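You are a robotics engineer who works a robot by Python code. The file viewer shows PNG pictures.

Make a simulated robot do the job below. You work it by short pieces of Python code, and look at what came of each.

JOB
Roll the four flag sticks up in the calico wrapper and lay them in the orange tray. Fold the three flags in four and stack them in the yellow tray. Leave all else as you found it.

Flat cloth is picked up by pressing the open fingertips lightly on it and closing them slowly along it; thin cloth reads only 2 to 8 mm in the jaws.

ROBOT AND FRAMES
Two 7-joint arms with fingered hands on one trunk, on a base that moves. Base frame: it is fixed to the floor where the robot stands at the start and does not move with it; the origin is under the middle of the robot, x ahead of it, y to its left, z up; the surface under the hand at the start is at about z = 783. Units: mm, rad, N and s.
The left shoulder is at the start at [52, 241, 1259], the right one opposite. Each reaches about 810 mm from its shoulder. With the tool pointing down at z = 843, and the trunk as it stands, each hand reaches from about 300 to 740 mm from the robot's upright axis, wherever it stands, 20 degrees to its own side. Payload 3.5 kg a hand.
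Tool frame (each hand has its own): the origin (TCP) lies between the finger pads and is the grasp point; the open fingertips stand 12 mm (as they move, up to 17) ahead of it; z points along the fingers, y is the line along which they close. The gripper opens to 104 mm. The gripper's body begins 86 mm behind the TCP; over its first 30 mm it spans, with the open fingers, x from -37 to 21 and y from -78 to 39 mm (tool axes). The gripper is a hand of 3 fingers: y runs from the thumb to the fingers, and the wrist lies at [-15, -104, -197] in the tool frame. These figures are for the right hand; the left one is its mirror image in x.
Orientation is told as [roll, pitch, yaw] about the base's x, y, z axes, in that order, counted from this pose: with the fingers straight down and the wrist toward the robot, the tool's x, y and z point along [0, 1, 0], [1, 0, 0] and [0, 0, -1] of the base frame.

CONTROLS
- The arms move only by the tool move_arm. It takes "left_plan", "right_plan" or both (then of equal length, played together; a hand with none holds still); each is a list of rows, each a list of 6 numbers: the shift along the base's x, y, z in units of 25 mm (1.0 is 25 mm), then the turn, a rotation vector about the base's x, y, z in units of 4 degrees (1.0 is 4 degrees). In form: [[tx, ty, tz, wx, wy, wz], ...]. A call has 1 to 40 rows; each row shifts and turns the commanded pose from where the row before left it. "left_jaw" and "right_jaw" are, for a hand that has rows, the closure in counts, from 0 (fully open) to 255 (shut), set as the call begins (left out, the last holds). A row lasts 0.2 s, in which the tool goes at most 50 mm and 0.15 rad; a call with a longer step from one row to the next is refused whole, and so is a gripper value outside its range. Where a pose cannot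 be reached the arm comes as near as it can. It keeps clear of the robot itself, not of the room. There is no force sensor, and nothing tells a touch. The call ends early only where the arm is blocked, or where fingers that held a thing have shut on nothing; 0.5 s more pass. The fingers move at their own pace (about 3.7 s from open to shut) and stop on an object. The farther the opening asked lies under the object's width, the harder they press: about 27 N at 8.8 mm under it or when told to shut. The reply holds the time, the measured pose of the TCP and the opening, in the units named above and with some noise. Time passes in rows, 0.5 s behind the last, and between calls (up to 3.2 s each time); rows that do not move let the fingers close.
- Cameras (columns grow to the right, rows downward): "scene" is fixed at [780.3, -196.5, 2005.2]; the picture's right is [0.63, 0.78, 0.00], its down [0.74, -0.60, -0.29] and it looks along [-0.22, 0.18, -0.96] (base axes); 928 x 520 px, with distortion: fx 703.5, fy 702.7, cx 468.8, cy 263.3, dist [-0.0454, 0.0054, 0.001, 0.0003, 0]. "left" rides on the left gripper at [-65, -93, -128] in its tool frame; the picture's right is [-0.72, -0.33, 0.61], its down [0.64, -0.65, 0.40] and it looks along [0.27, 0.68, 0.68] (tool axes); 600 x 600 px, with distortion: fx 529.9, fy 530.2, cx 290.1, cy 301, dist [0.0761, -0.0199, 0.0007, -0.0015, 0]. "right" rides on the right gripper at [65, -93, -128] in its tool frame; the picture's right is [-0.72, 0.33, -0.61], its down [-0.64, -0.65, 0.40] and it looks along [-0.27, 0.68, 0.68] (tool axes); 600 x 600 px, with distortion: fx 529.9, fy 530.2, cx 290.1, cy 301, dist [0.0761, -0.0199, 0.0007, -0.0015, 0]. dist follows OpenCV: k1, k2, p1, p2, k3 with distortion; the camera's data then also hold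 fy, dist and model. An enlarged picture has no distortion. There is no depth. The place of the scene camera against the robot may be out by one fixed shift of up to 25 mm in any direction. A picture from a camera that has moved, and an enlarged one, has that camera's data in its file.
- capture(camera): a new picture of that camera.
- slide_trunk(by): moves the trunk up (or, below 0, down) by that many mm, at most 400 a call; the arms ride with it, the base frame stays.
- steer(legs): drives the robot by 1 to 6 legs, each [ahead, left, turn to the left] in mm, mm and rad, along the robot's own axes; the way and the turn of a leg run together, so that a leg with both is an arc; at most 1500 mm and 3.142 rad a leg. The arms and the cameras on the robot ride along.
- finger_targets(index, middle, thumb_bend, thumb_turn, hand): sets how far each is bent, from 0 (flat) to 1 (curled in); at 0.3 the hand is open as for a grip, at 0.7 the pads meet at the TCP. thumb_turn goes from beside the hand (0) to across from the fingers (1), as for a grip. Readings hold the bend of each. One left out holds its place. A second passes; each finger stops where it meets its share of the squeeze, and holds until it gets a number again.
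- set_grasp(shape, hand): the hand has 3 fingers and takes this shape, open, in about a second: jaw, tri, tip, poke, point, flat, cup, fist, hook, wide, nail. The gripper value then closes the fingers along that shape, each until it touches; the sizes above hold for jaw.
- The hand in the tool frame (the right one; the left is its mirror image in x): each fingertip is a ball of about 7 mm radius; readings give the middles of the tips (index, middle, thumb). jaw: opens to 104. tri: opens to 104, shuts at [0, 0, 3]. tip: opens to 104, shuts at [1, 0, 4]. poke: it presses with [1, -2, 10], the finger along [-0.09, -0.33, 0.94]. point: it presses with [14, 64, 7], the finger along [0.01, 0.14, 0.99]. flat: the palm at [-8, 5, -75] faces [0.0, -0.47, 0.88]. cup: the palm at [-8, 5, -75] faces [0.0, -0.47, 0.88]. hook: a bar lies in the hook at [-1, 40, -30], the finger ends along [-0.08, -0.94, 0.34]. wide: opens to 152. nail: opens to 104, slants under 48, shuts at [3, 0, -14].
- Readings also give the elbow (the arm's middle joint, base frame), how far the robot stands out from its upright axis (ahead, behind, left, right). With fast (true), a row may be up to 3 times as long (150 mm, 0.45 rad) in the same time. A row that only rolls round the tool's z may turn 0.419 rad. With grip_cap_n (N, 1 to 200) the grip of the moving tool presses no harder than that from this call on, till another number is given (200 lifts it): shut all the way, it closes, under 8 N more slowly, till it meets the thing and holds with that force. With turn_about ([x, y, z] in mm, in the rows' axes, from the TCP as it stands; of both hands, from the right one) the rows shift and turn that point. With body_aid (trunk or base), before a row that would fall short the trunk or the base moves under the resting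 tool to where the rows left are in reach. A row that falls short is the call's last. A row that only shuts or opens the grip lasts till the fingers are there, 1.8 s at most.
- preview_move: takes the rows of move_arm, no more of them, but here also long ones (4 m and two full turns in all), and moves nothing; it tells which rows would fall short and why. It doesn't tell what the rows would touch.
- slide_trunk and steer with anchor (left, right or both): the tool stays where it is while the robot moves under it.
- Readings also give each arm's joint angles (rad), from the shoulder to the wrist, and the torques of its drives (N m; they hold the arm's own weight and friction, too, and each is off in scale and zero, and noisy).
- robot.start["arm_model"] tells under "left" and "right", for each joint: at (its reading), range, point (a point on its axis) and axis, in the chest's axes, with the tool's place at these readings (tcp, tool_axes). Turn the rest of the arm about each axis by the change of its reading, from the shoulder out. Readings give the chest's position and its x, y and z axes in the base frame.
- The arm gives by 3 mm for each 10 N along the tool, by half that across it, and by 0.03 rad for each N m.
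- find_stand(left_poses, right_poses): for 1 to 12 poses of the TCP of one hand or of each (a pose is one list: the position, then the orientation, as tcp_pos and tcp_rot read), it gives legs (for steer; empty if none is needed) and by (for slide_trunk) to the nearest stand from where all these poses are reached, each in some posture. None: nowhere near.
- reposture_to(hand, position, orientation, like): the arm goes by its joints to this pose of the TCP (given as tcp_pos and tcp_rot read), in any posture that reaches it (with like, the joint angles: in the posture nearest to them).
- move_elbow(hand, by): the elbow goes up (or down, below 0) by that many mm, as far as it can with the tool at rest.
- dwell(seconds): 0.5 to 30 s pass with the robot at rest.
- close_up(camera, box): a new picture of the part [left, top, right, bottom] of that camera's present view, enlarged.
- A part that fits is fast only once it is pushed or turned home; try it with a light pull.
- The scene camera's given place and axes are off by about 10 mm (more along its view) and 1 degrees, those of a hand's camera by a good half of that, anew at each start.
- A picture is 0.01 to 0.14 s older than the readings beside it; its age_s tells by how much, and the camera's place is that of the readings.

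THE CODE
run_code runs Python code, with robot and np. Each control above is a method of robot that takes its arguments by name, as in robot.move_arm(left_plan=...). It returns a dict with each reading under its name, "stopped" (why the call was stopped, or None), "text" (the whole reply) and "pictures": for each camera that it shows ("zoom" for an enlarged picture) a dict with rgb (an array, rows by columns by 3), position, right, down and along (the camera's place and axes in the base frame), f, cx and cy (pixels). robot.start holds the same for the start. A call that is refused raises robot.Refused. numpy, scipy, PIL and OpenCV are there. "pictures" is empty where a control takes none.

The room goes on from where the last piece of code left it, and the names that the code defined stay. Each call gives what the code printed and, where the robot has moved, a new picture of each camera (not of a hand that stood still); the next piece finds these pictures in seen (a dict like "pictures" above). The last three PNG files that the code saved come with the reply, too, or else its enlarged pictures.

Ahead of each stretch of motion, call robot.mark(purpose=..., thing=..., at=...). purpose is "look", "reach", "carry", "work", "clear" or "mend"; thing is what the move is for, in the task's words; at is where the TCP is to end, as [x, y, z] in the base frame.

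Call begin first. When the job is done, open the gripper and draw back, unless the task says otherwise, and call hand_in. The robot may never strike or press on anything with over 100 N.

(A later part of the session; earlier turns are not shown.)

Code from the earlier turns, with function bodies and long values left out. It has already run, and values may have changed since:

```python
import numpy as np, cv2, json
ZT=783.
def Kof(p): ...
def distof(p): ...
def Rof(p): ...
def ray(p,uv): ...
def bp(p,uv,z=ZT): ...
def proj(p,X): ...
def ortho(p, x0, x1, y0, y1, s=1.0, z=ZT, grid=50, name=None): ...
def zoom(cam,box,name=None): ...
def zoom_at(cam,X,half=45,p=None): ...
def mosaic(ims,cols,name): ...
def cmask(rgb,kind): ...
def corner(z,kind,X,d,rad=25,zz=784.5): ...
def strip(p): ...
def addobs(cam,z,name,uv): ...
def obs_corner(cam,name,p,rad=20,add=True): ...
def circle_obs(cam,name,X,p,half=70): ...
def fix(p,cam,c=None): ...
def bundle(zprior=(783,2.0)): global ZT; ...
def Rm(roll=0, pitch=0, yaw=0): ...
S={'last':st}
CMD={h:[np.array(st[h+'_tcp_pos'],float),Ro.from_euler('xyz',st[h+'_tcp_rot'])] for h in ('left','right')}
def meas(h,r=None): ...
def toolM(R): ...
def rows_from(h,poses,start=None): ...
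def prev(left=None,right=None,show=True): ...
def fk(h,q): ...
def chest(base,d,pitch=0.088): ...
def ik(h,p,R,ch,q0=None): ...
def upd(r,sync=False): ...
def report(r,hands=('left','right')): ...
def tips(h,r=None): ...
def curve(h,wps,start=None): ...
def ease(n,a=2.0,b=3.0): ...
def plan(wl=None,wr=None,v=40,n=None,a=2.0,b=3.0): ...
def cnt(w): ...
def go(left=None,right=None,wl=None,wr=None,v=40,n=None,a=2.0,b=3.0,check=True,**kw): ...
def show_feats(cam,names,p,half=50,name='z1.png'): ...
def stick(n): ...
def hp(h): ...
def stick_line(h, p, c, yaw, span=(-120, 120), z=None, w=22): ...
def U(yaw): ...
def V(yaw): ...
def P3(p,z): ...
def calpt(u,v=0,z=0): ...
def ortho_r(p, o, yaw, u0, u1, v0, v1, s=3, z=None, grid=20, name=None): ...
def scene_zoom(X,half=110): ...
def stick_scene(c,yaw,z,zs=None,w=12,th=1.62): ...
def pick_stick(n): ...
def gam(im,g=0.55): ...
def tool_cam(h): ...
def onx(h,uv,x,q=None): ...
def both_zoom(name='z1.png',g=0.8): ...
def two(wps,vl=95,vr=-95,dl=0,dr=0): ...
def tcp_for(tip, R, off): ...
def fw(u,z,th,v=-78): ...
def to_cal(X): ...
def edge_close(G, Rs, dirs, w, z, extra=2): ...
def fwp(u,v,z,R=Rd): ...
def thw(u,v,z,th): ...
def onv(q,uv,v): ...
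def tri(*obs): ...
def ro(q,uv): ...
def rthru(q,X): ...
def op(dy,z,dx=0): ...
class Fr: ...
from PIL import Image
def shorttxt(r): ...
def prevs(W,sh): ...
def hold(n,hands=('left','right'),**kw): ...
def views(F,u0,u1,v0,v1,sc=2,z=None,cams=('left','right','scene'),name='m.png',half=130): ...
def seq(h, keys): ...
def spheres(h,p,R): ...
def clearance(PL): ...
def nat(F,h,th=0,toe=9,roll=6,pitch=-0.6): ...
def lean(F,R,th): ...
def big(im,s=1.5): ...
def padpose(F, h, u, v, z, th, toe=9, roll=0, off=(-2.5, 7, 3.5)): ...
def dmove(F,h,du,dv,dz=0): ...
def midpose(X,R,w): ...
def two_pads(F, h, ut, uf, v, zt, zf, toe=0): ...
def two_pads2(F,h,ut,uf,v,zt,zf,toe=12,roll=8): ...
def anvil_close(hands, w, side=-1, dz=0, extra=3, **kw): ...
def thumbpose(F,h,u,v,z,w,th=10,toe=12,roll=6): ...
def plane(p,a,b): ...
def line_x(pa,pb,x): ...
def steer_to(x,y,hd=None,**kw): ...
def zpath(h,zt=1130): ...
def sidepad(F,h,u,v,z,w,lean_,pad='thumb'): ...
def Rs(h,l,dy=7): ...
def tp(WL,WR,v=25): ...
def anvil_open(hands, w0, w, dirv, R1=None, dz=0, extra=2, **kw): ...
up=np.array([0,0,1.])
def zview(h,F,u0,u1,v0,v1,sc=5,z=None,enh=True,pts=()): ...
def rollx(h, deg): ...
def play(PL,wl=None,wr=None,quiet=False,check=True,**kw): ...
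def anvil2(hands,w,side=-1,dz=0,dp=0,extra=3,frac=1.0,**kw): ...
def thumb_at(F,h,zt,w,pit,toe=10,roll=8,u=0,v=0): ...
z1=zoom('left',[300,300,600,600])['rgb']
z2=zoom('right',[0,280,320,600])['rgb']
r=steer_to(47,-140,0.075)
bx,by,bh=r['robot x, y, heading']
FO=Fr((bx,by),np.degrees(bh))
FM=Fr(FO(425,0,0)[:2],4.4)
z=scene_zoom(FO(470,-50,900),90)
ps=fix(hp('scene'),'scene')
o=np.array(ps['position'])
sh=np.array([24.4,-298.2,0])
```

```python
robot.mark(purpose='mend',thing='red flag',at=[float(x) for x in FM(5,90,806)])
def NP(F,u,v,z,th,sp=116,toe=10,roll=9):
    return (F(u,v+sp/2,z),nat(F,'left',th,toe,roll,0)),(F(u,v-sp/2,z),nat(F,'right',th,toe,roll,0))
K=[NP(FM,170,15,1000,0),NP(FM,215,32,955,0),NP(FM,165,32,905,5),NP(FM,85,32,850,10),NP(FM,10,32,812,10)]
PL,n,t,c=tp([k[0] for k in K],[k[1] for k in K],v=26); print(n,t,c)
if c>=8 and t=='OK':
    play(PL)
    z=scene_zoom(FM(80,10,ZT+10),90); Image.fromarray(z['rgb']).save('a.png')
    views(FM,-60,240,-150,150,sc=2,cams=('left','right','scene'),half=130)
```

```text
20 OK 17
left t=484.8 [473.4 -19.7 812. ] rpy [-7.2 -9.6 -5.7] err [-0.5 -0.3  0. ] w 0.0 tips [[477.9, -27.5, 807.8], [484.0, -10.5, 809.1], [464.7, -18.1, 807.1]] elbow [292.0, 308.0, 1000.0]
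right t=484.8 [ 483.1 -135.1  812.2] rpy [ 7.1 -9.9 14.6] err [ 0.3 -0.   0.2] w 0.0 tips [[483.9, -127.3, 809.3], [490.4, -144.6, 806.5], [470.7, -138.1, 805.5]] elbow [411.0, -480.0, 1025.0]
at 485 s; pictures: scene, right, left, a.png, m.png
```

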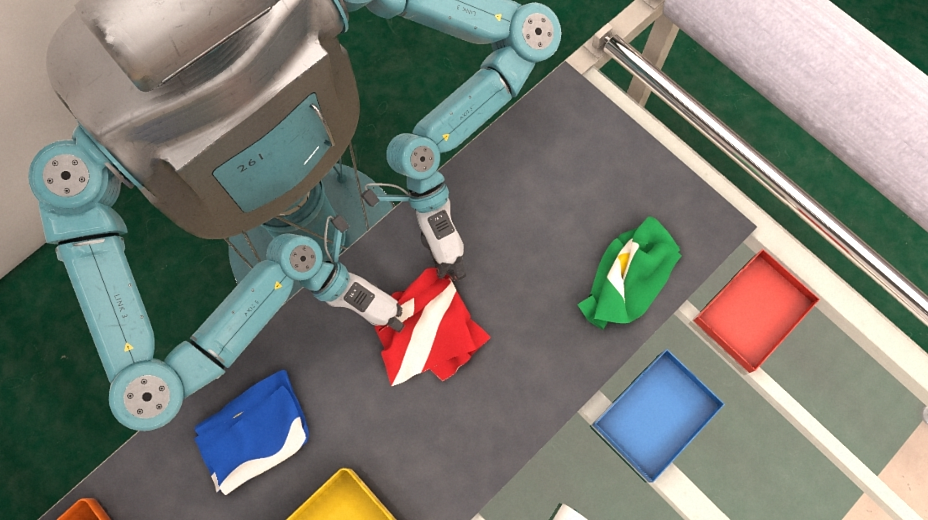

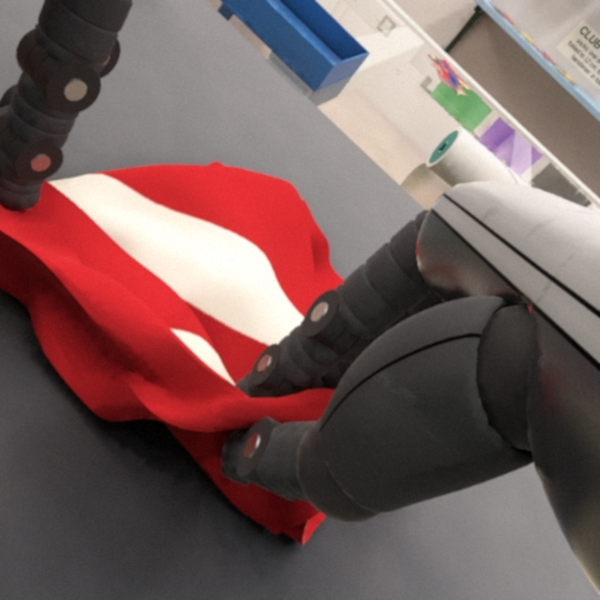

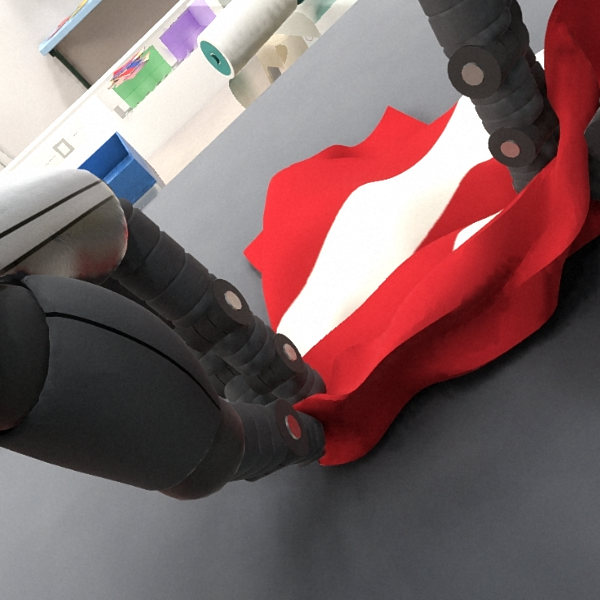

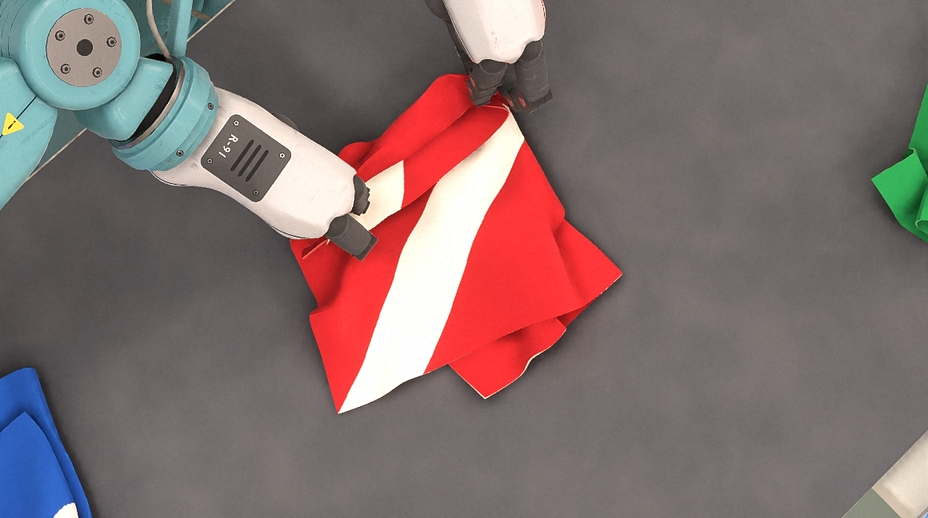

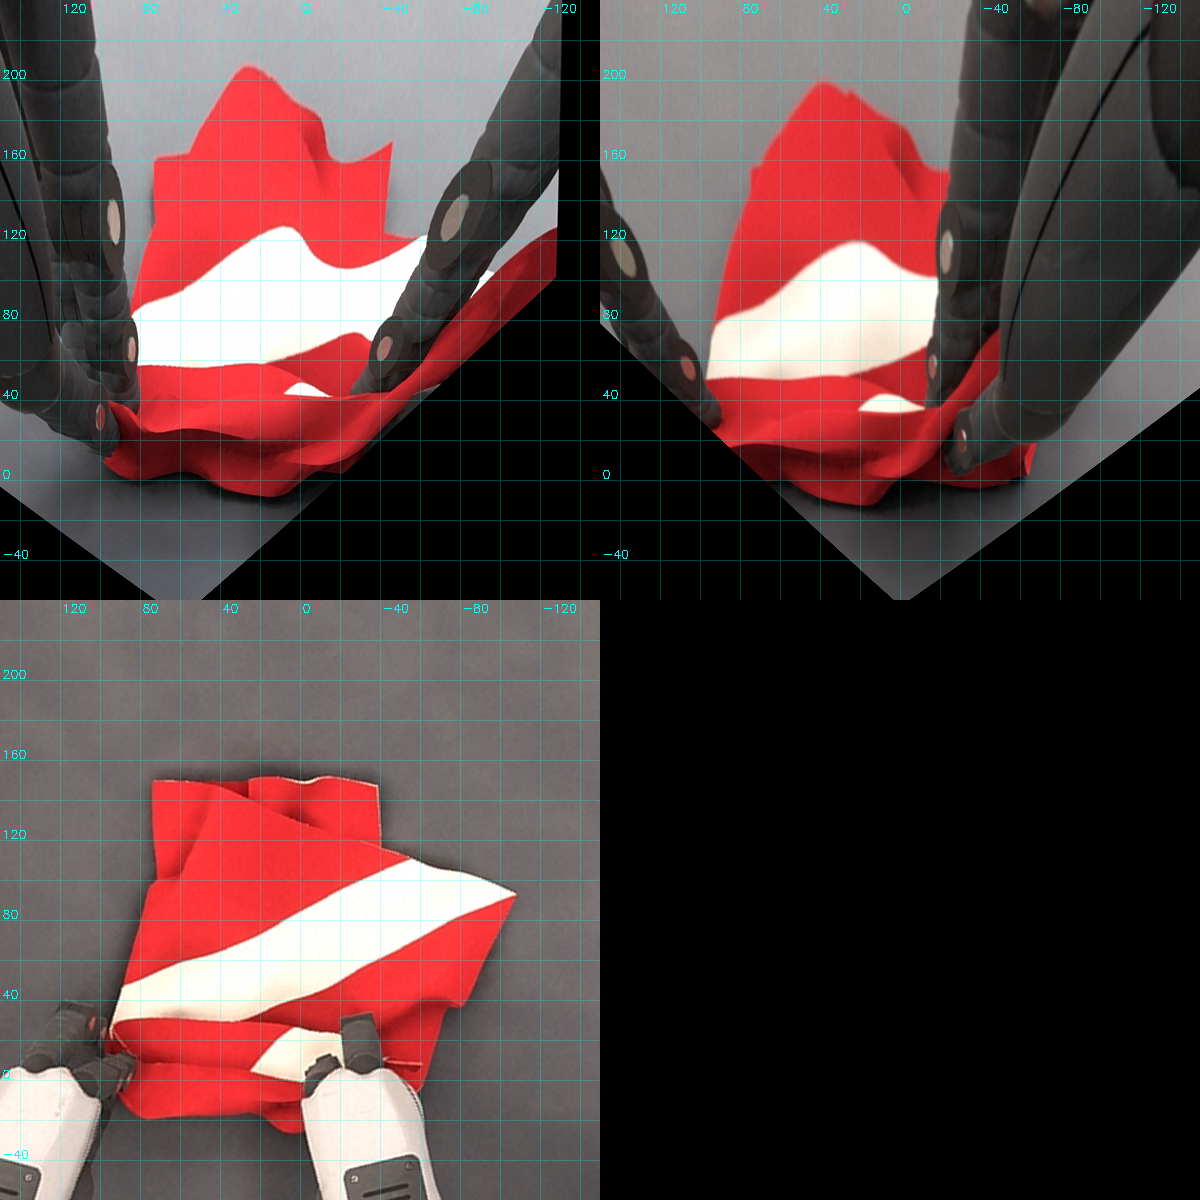

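```python
robot.mark(purpose='clear',thing='red flag',at=[float(x) for x in FM(-60,90,880)])
K1=NP(FM,4,32,806,0); K2=NP(FM,-40,32,803,-12); K3=NP(FM,-75,32,806,-20)
PL={'left':seq('left',[(4,*K1[0]),(4,*K2[0]),(3,*K3[0])]),'right':seq('right',[(4,*K1[1]),(4,*K2[1]),(3,*K3[1])])}
print(shorttxt(prev(PL['left'],PL['right'],show=False)),clearance(PL))
WL2=[(FM(-75,95,850),K3[0][1]),(FM(-70,60,930),FM.side('left',10,0))]
WR2=[(FM(-60,-40,850),K3[1][1]),(FM(70,-150,930),nat(FM,'right',0,45,0,0))]
sv={h:list(CMD[h]) for h in CMD}
CMD['left']=list(K3[0]); CMD['right']=list(K3[1]); P2=plan(WL2,WR2,v=40); CMD.update(sv)
P={h:PL[h]+P2[h] for h in PL}
print(shorttxt(prev(P['left'],P['right'],show=False)),clearance(P))
```

```text
OK [17, 17, 17, 17, 17, 17, 17, 17, 17, 17, 17]
OK [17, 17, 17, 17, 17, 17, 17, 17, 17, 17, 17, 20, 29, 47, 69, 92, 112, 119, 125, 131, 135, 140, 145, 150, 157, 164, 168, 169]
at 485 s; pictures: scene
```

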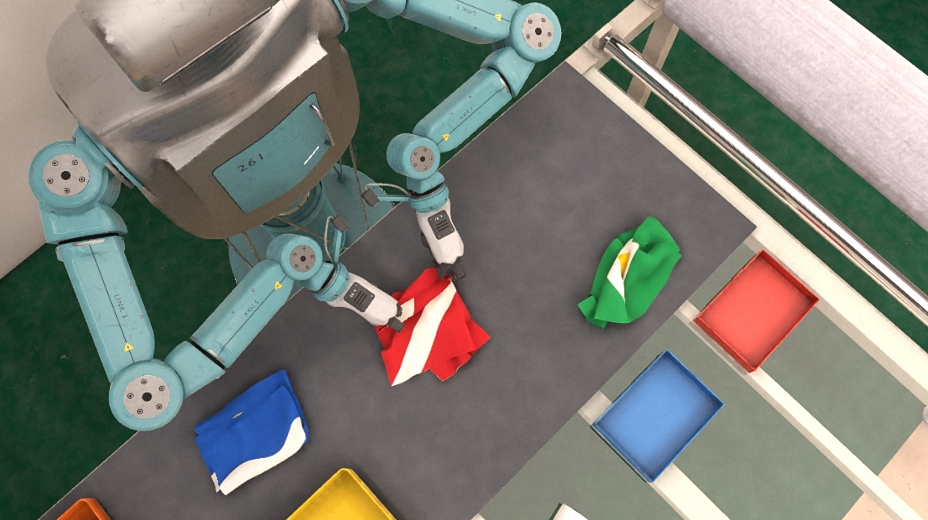

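```python
K1=NP(FM,4,32,807,0); K2=NP(FM,-40,32,810,-12); K3=NP(FM,-75,32,814,-20)
PL={'left':seq('left',[(4,*K1[0]),(4,*K2[0]),(3,*K3[0])]),'right':seq('right',[(4,*K1[1]),(4,*K2[1]),(3,*K3[1])])}
play(PL,wl=46,wr=46)
z=scene_zoom(FM(50,10,ZT+10),90); Image.fromarray(z['rgb']).save('a.png')
```

```text
left t=487.4 [389.4 -25.7 814.4] rpy [-12.4  19.8  -5.9] err [0.2 0.2 0.4] w 44.8 tips [[415.3, -34.9, 801.8], [416.0, -18.7, 798.0], [359.6, -23.2, 821.3]] elbow [304.0, 309.0, 1019.0]
right t=487.4 [ 397.9 -141.6  814. ] rpy [12.7 19.7 14.9] err [-0.2 -0.   0. ] w 45.0 tips [[423.2, -128.2, 801.1], [425.5, -144.2, 798.2], [368.8, -149.2, 822.0]] elbow [414.0, -484.0, 1037.0]
at 487 s; pictures: scene, right, left, a.png
```

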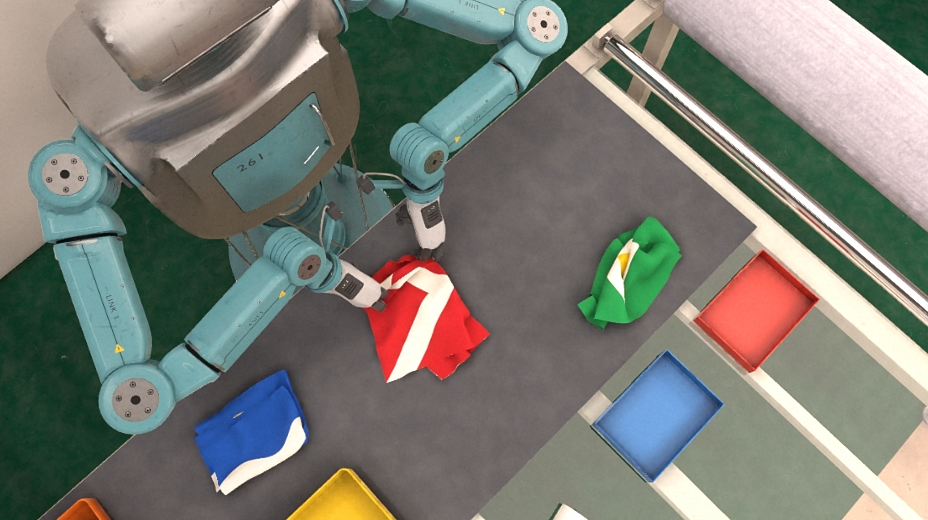

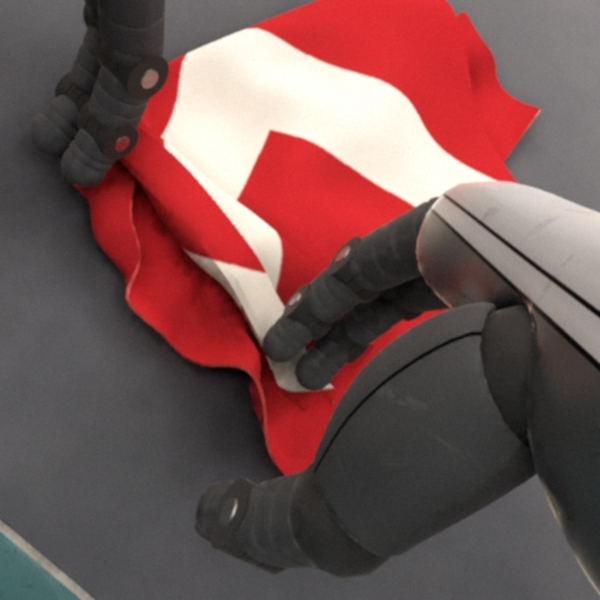

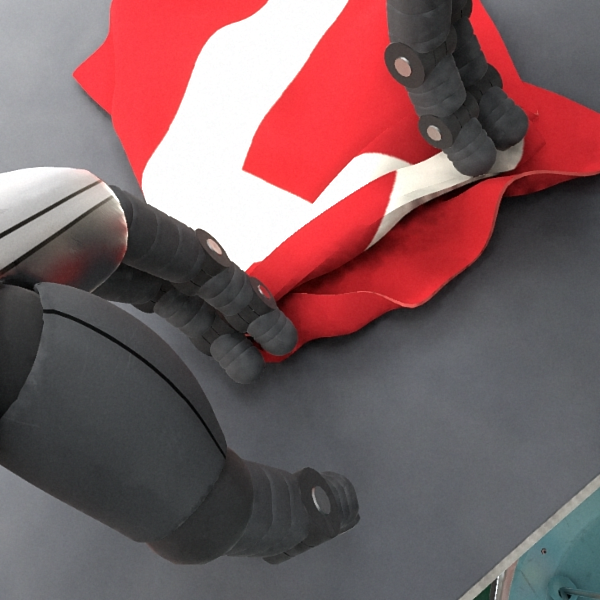

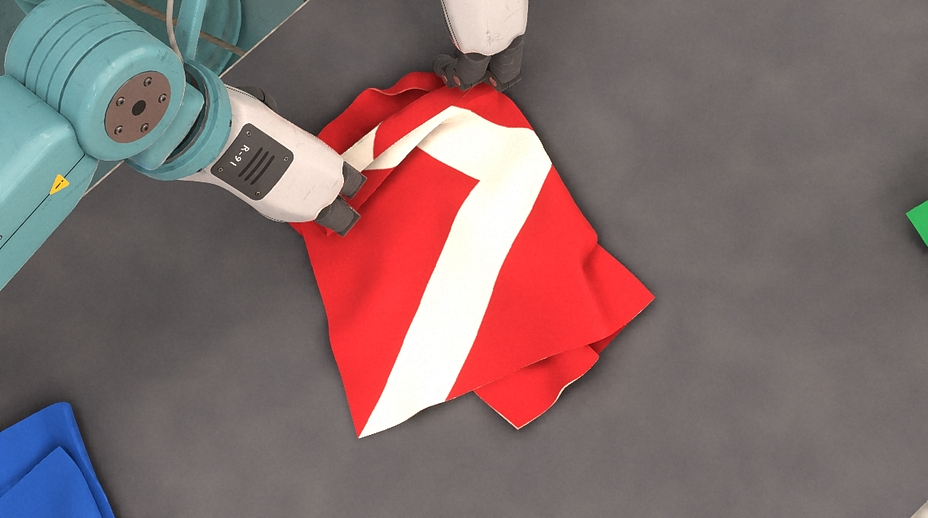

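```python
robot.mark(purpose='reach',thing='red flag',at=[float(x) for x in FM(-45,-20,795)])
WL2=[(FM(-78,95,850),CMD['left'][1]),(FM(-55,40,915),FM.side('left',5,0))]
WR2=[(FM(-70,-40,860),CMD['right'][1]),(FM(90,-130,915),FM.side('right',-15,0))]
PL,n,t,c=tp(WL2,WR2,v=44); print(n,t,c)
play(PL)
z=scene_zoom(FM(20,0,ZT+10),70); Image.fromarray(z['rgb']).save('a.png')
views(FM,-110,170,-150,130,sc=2.1,cams=('left','right','scene'),half=130)
```

```text
16 OK 22
left t=491.1 [413.4 -73.6 915.7] rpy [  0.1  -4.9 -85.8] err [0.4 0.6 0.7] w 44.8 tips [[409.9, -103.6, 914.1], [426.5, -102.8, 913.8], [411.4, -43.6, 909.4]] elbow [326.0, 309.0, 1065.0]
right t=491.1 [ 570.3 -232.9  915.4] rpy [  0.1 -15.1  94.7] err [-0.3 -0.3  0.4] w 45.0 tips [[562.1, -202.9, 919.4], [578.5, -202.4, 919.5], [573.1, -262.0, 904.8]] elbow [380.0, -558.0, 1067.0]
at 491 s; pictures: scene, right, left, a.png, m.png
```

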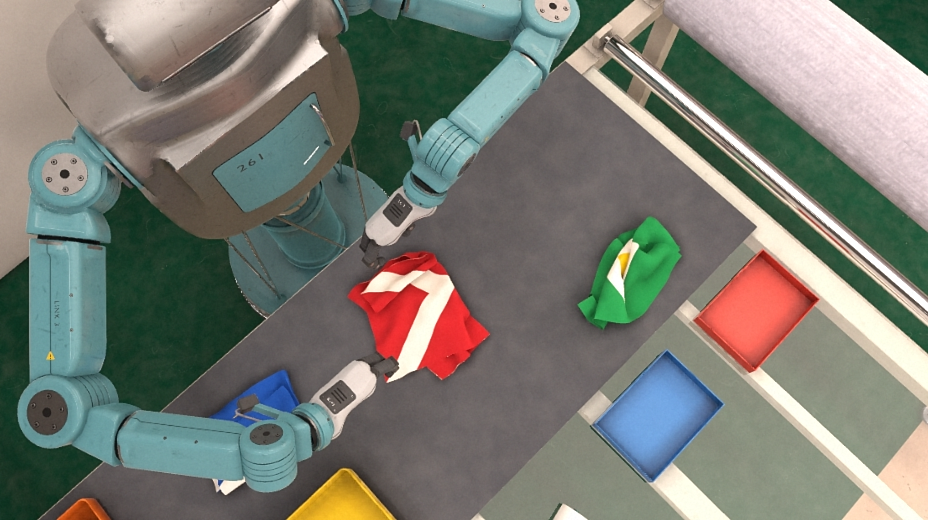

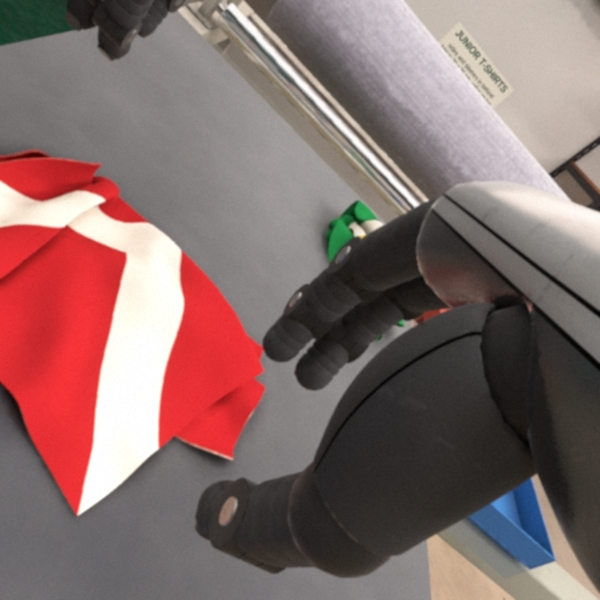

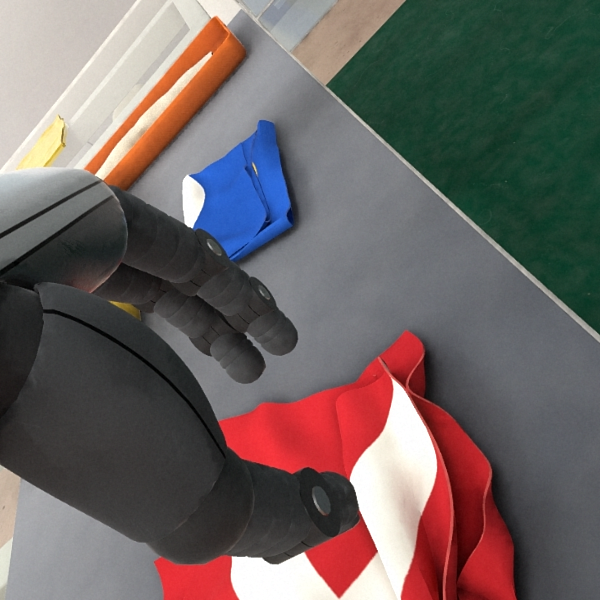

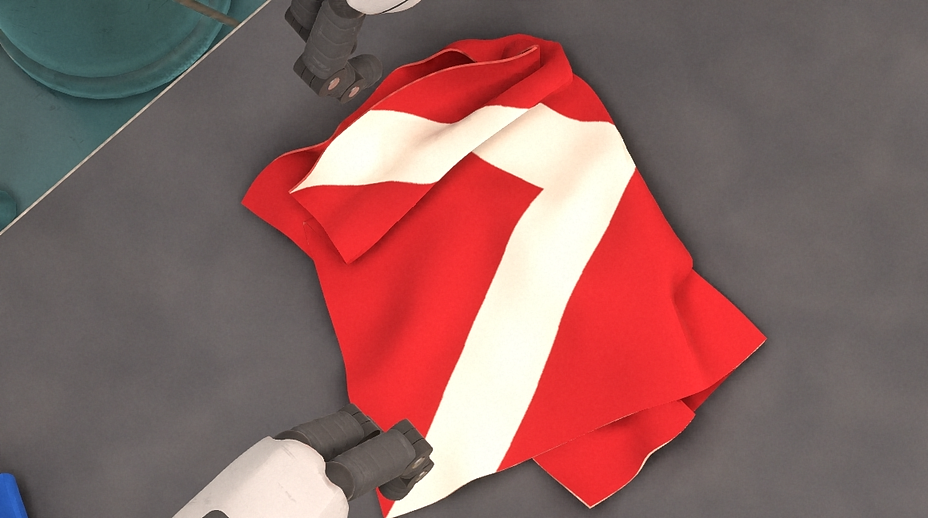

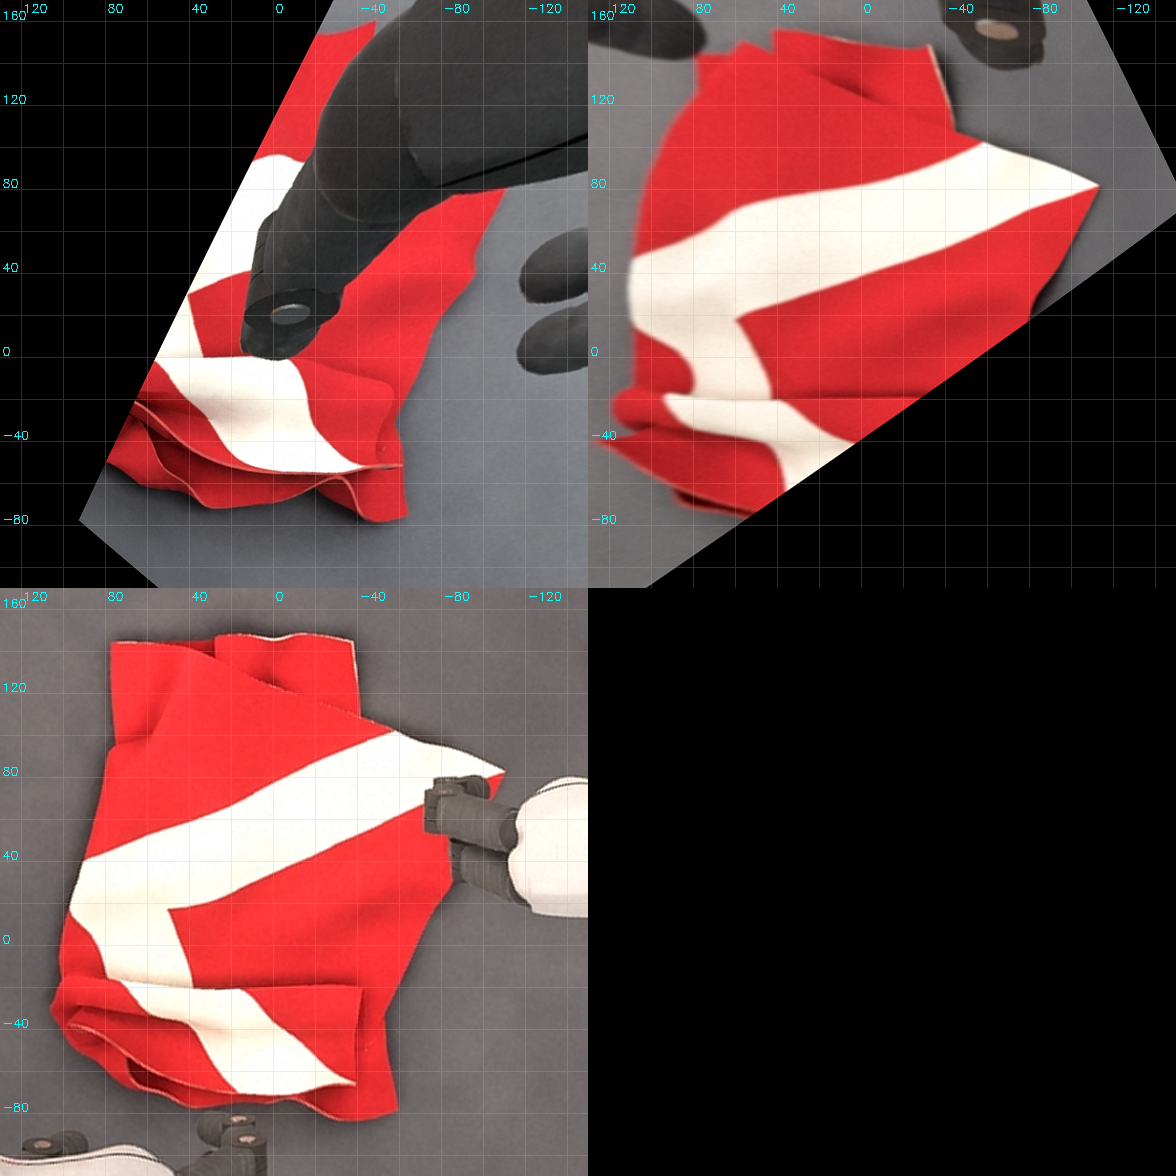

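```python
pl_=fix(hp('left'),'left'); 
X,e=tri((np.array(pl_['position']),ray(pl_,[(380,358)])[0]),(np.array(z['position']),ray(z,[(291,192)])[0])); print(FM.inv(X).round(1),e)
def pinchpose(F,h,u,v,yaw,zt,zf,w=46):
    # TCP over (u,v); closing direction thumb->fingers at yaw (deg, in F); ball centres at zt, zf
    span=w+14.5; pit=np.degrees(np.arcsin((zt-zf-0.3)/span))
    R=Rm(0,pit,F.y+yaw); return (F(u,v,(zt+zf)/2+3.7),R)
PLp=pinchpose(FM,'left',-47,-4,-90,792.3,792.6); PRp=pinchpose(FM,'right',77,-67,66,790.0,790.4)
WL=[(PLp[0]+40*up,PLp[1]),PLp]; WR=[(PRp[0]+40*up,PRp[1]),PRp]
PL,n,t,c=tp(WL,WR,v=22); print(n,t,clearance(PL))
```

```text
[-58.3 -39.9 808.3] 0.38749076131533566
13 OK [133, 123, 112, 104, 96, 88, 83, 80, 72, 68, 66, 65, 65]
at 491 s; pictures: scene
```

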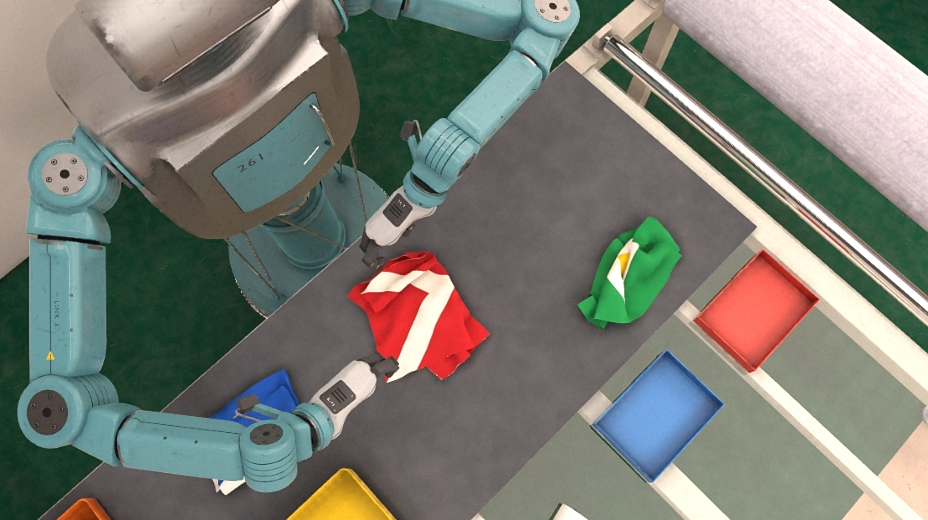

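```python
PLp=pinchpose(FM,'left',-45,-4,-90,792.3,792.6)
WL=[(PLp[0]+45*up,PLp[1]),PLp]
go(WL,WR,wl=46,wr=46,v=22)
for h in('left','right'): print(h,np.round([FM.inv(t) for t in tips(h)],1).tolist(),S['last'][h+'_fingertips'])
```

```text
left t=494.0 [ 426.5 -117.7  797.9] rpy [  0.1  -0.6 -85.7] err [ 0.2 -0.4  1.7] w 44.8 tips [[423.0, -147.5, 794.1], [439.6, -146.6, 793.7], [424.4, -87.3, 793.9]] elbow [343.0, 254.0, 1007.0]
right t=494.0 [ 552.9 -170.7  795.5] rpy [ 0.  -0.8 70.7] err [0.1 0.1 1.6] w 45.2 tips [[557.7, -139.9, 791.8], [572.9, -146.1, 792.1], [543.0, -200.1, 792.5]] elbow [402.0, -518.0, 1050.0]
left [[-50.6, -33.8, 794.1], [-34.0, -34.2, 793.7], [-44.6, 26.1, 793.9]] [[-5.7, 29.4, 4.1], [10.9, 29.8, 4.5], [0.2, -30.5, 3.7]]
right [[84.2, -36.6, 791.8], [98.9, -43.9, 792.1], [65.0, -95.4, 792.5]] [[5.7, 30.6, 4.1], [-10.7, 29.8, 3.8], [-0.4, -31.0, 2.6]]
at 494 s; pictures: scene, right, left
```

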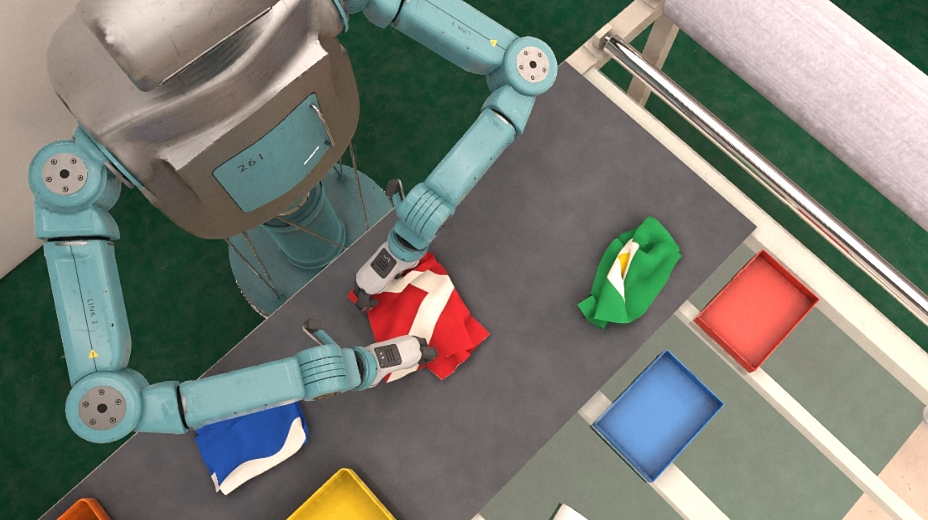

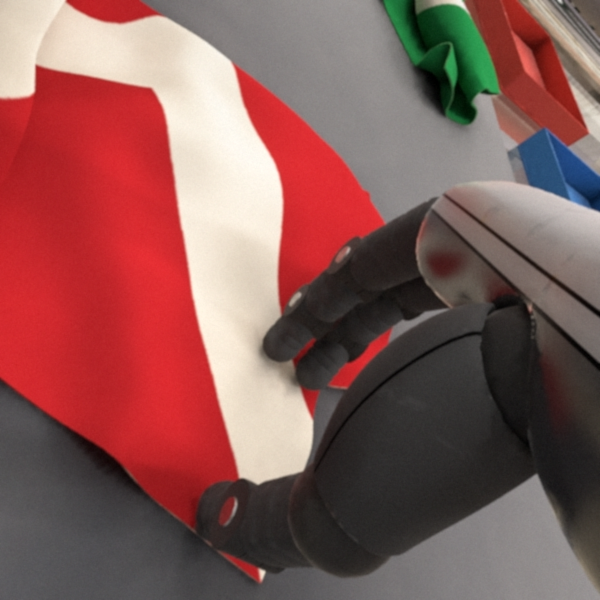

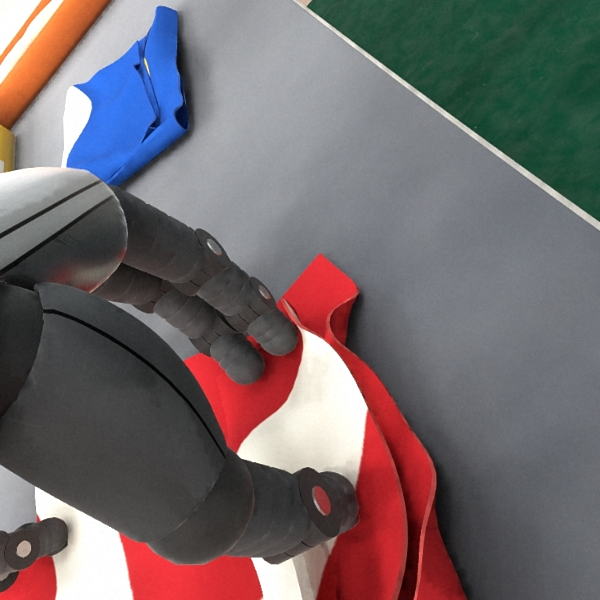

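```python
robot.mark(purpose='work',thing='red flag',at=[float(x) for x in FM(-80,60,1120)])
play({'left':seq('left',[(1,CMD['left'][0]-0.9*up,CMD['left'][1]),(9,CMD['left'][0]-0.9*up,CMD['left'][1])]),'right':seq('right',[(1,CMD['right'][0]-0.4*up,CMD['right'][1]),(9,CMD['right'][0]-0.4*up,CMD['right'][1])])},wl=0,wr=0)
go([(FM(-48,-2,835),CMD['left'][1]),(FM(-58,-8,880),FM.side('left',0,0))],[(FM(78,-66,835),CMD['right'][1]),(FM(98,-40,880),FM.side('right',0,0))],v=16)
z=scene_zoom(FM(20,0,ZT+40),80); Image.fromarray(z['rgb']).save('a.png')
```

```text
left t=498.1 [ 425.  -118.1  797.7] rpy [  0.   -0.6 -85.7] err [-1.3 -0.8  2.4] w 0.0 tips [[420.4, -121.4, 793.8], [435.9, -122.6, 793.3], [425.3, -107.7, 793.1]] elbow [343.0, 254.0, 1007.0]
right t=498.1 [ 552.7 -169.7  796.7] rpy [-0.1 -0.9 70.7] err [-0.1  1.1  3.2] w 0.0 tips [[547.2, -164.1, 792.3], [564.5, -170.3, 792.3], [548.6, -178.6, 793.3]] elbow [402.0, -518.0, 1050.0]
left t=501.4 [ 413.4 -122.5  880.2] rpy [  0.    0.2 -85.7] err [-0.3 -0.2  0.2] w 0.0 tips [[408.8, -125.7, 876.3], [424.7, -126.2, 876.1], [413.7, -112.0, 875.7]] elbow [362.0, 254.0, 1047.0]
right t=501.4 [ 572.  -142.5  880.5] rpy [ 0.   0.  94.4] err [ 0.4 -0.2  0.5] w 0.0 tips [[564.7, -139.7, 876.1], [583.0, -140.3, 875.9], [571.9, -152.3, 877.3]] elbow [431.0, -473.0, 1081.0]
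at 502 s; pictures: scene, right, left, a.png
```

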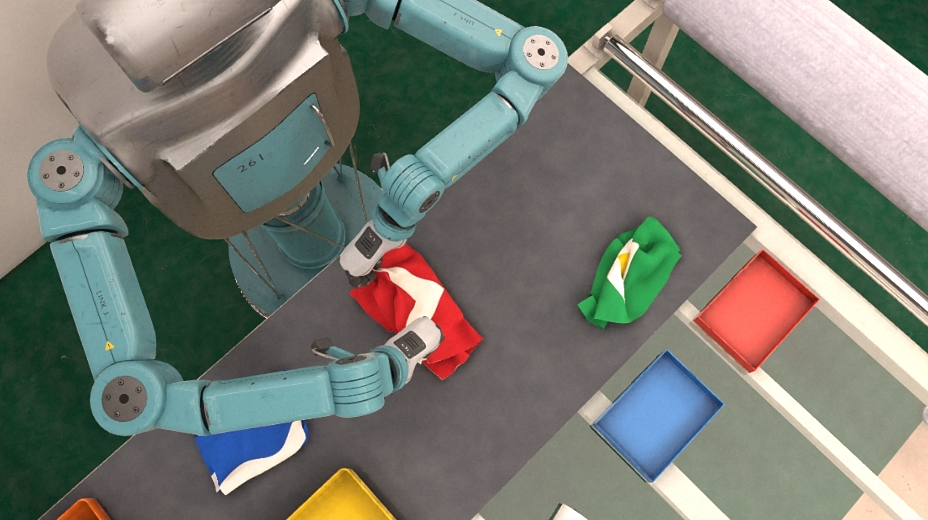

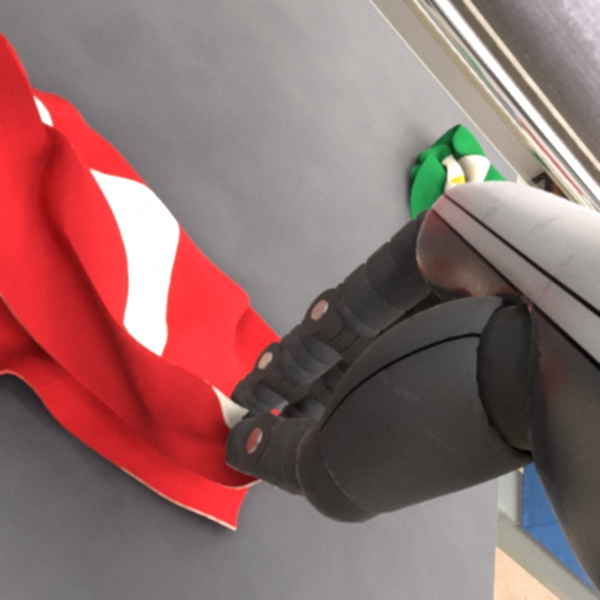

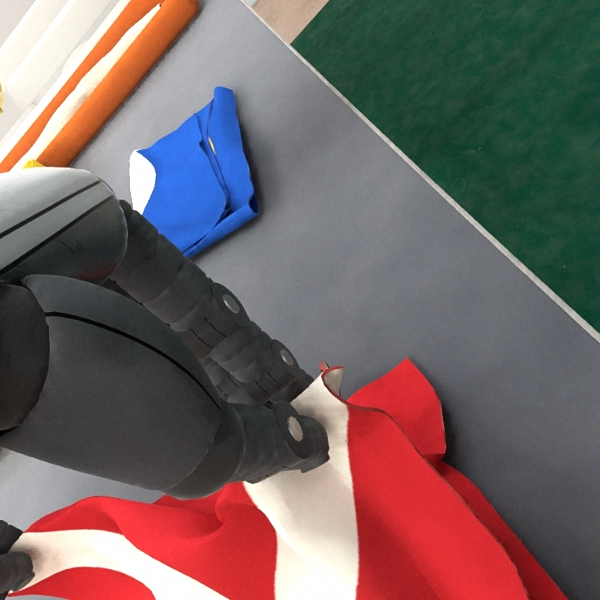

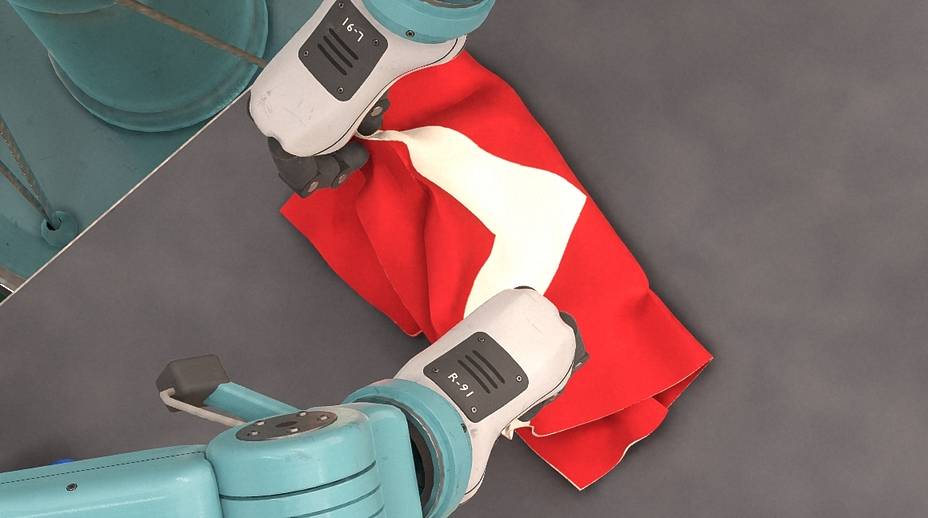

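```python
def SP(F,uc,v,z,ln,sp=196,dv=0):
    return (F(uc-sp/2,v-dv/2,z),F.side('left',ln,0)),(F(uc+sp/2,v+dv/2,z),F.side('right',ln,0))
K=[SP(FM,20,20,980,-5,184),SP(FM,20,90,1075,-12,194),SP(FM,20,125,1130,-18,196)]
K2=[SP(FM,20,85,1085,-12),SP(FM,20,-30,985,0),SP(FM,20,-150,880,12)]
print(tp([k[0] for k in K+K2],[k[1] for k in K+K2],v=40)[1:])
go([k[0] for k in K],[k[1] for k in K],v=32)
z=scene_zoom(FM(20,125,960),110); Image.fromarray(z['rgb']).save('a.png')
```

```text
(20, 'OK', 89)
left t=504.8 [ 383.4    8.1 1130.5] rpy [ -0.3  18.  -85.7] err [-0.1 -0.6  0.5] w 0.0 tips [[378.7, 6.2, 1125.9], [394.6, 5.9, 1125.2], [383.6, 19.4, 1129.4]] elbow [346.0, 285.0, 1211.0]
right t=504.8 [ 578.2   23.1 1130.9] rpy [  0.  -18.   94.6] err [-0.7 -0.7  0.9] w 0.0 tips [[570.8, 27.1, 1127.8], [589.1, 26.6, 1126.9], [578.0, 14.7, 1124.8]] elbow [448.0, -342.0, 1184.0]
at 505 s; pictures: scene, right, left, a.png
```

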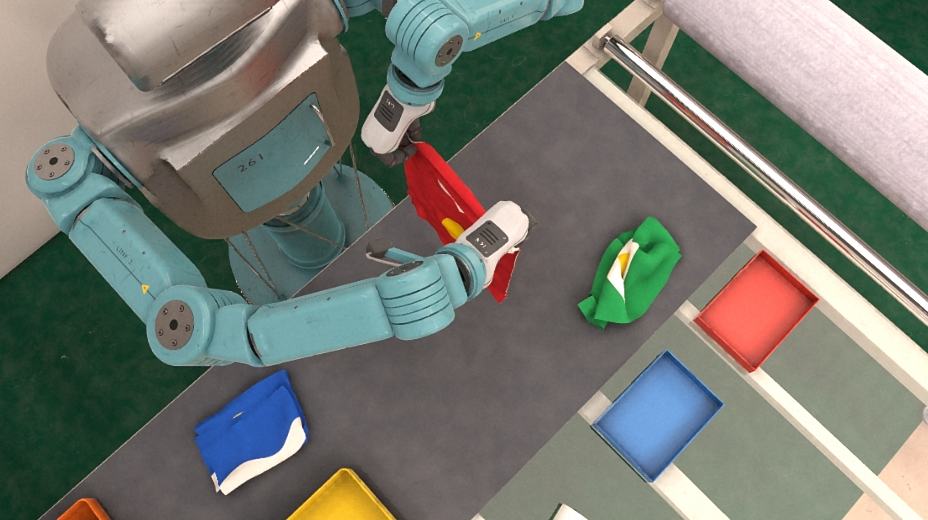

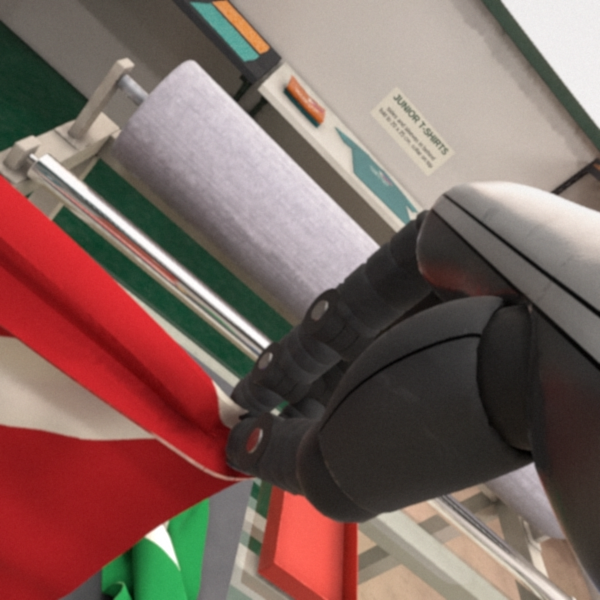

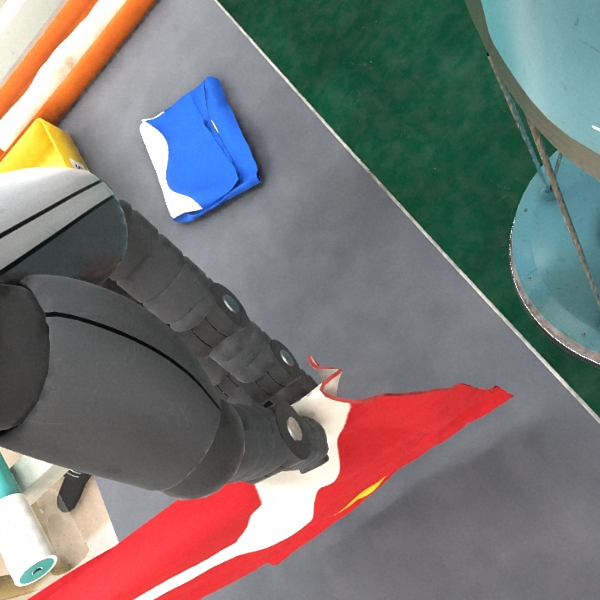

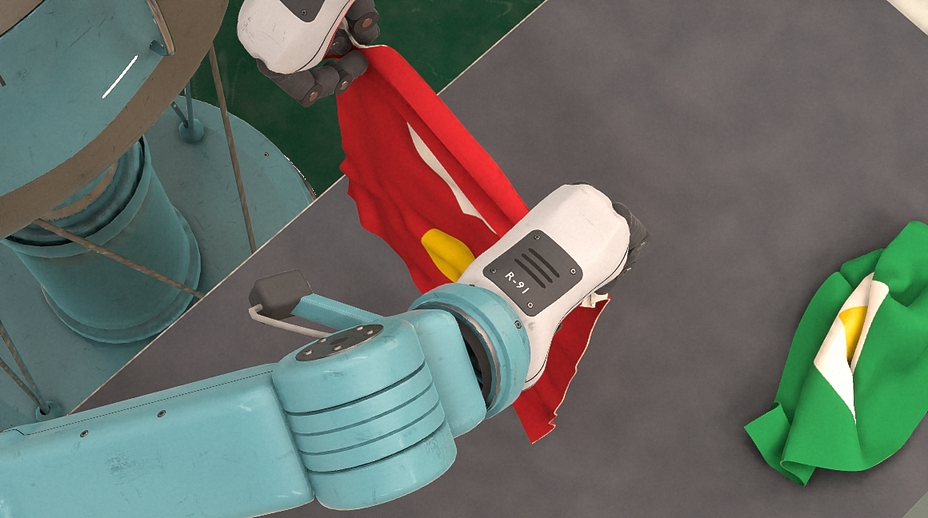

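```python
pl_=fix(hp('left'),'left')
for a,b in (((513,396),(340,166)),((513,396),(346,176)),((497,385),(346,158))):
    X,e=tri((np.array(pl_['position']),ray(pl_,[a])[0]),(np.array(z['position']),ray(z,[b])[0])); print(FM.inv(X).round(1),round(e,1))
for h_ in (790,810,830,850): print(h_,FM.inv(bp(z,[(532,442)],h_)[0]).round())
z1=zoom('left',[240,300,540,600])['rgb']; z2=scene_zoom(FM(-40,125,850),50)['rgb']; z3=scene_zoom(FM(130,125,850),50)['rgb']
Image.fromarray(z1).save('c.png'); mosaic([z2,z3],1,'m.png')
```

```text
[-117.9  132.2  875.6] 4.2
[-115.8  132.1  859.5] 2.5
[-113.   128.6  902.7] 1.9
790 [113. 101. 790.]
810 [116.  98. 810.]
830 [119.  94. 830.]
850 [122.  91. 850.]
at 509 s; pictures: c.png, m.png
```

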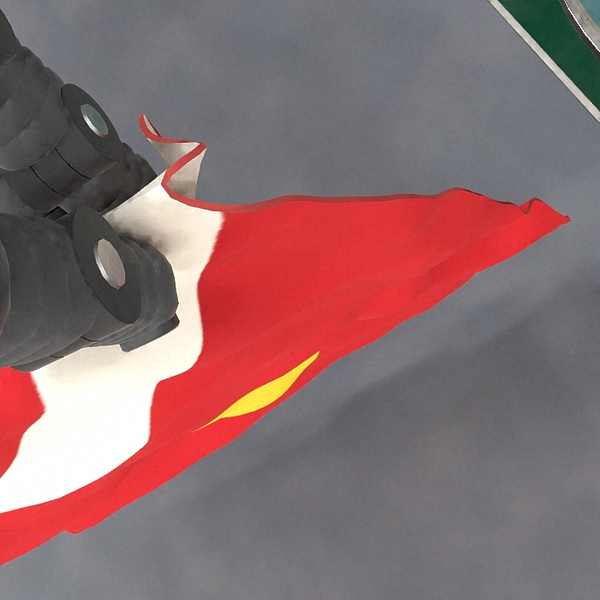

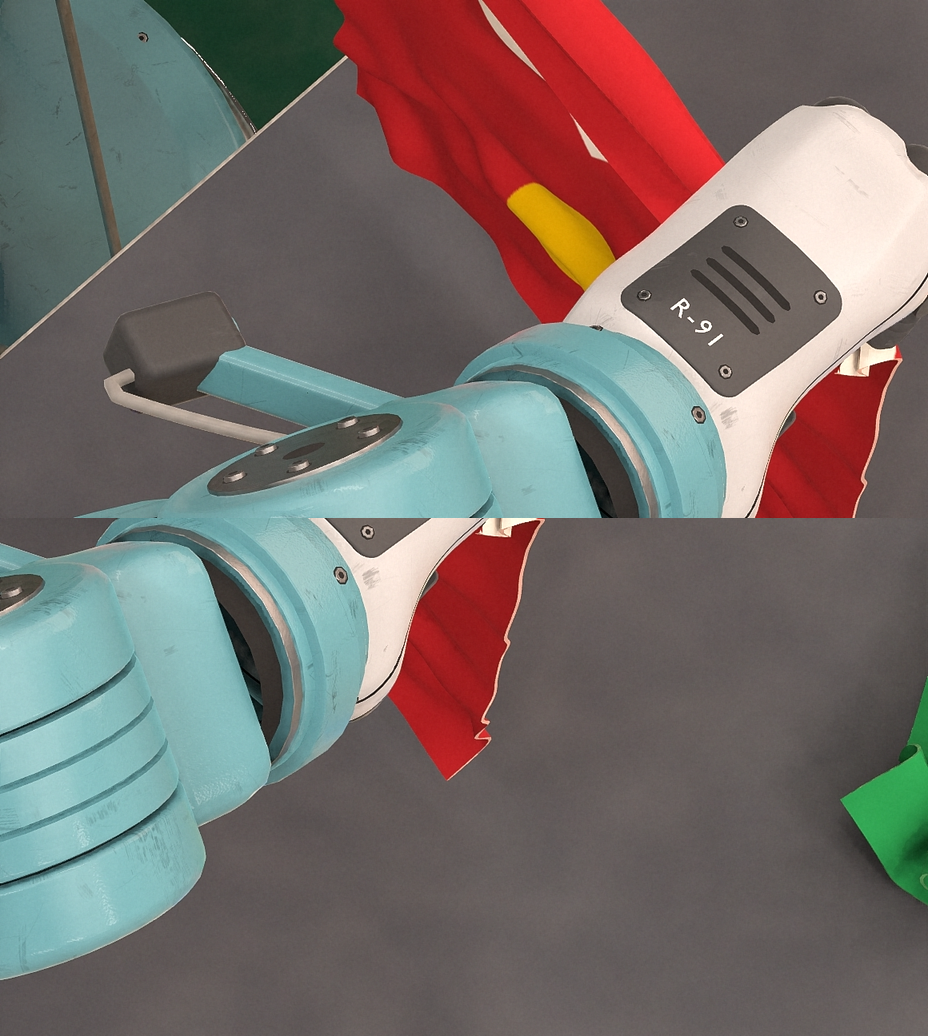

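```python
K2=[SP(FM,22,92,1095,-16),SP(FM,26,-30,985,-8),SP(FM,28,-155,878,0)]
PL,n,t,c=tp([k[0] for k in K2],[k[1] for k in K2],v=26); print(n,t,c)
robot.mark(purpose='work',thing='red flag',at=[float(x) for x in FM(-70,60,800)])
if t=='OK':
    play(PL)
    views(FM,-130,190,-190,160,sc=1.7,cams=('left','right','scene'),half=160)
```

```text
18 OK 98
left t=513.5 [ 413.5 -270.   878.6] rpy [  0.1  -0.1 -85.7] err [ 0.5 -0.2  0.6] w 0.0 tips [[408.9, -273.3, 874.7], [424.8, -273.7, 874.5], [413.8, -259.6, 874.1]] elbow [407.0, 115.0, 1058.0]
right t=513.5 [ 608.2 -255.1  878.5] rpy [-0.1 -0.2 94.3] err [-0.2 -0.3  0.5] w 0.0 tips [[600.9, -252.2, 874.1], [619.2, -253.0, 873.9], [608.0, -264.9, 875.3]] elbow [406.0, -525.0, 1074.0]
at 514 s; pictures: scene, right, left, m.png
```

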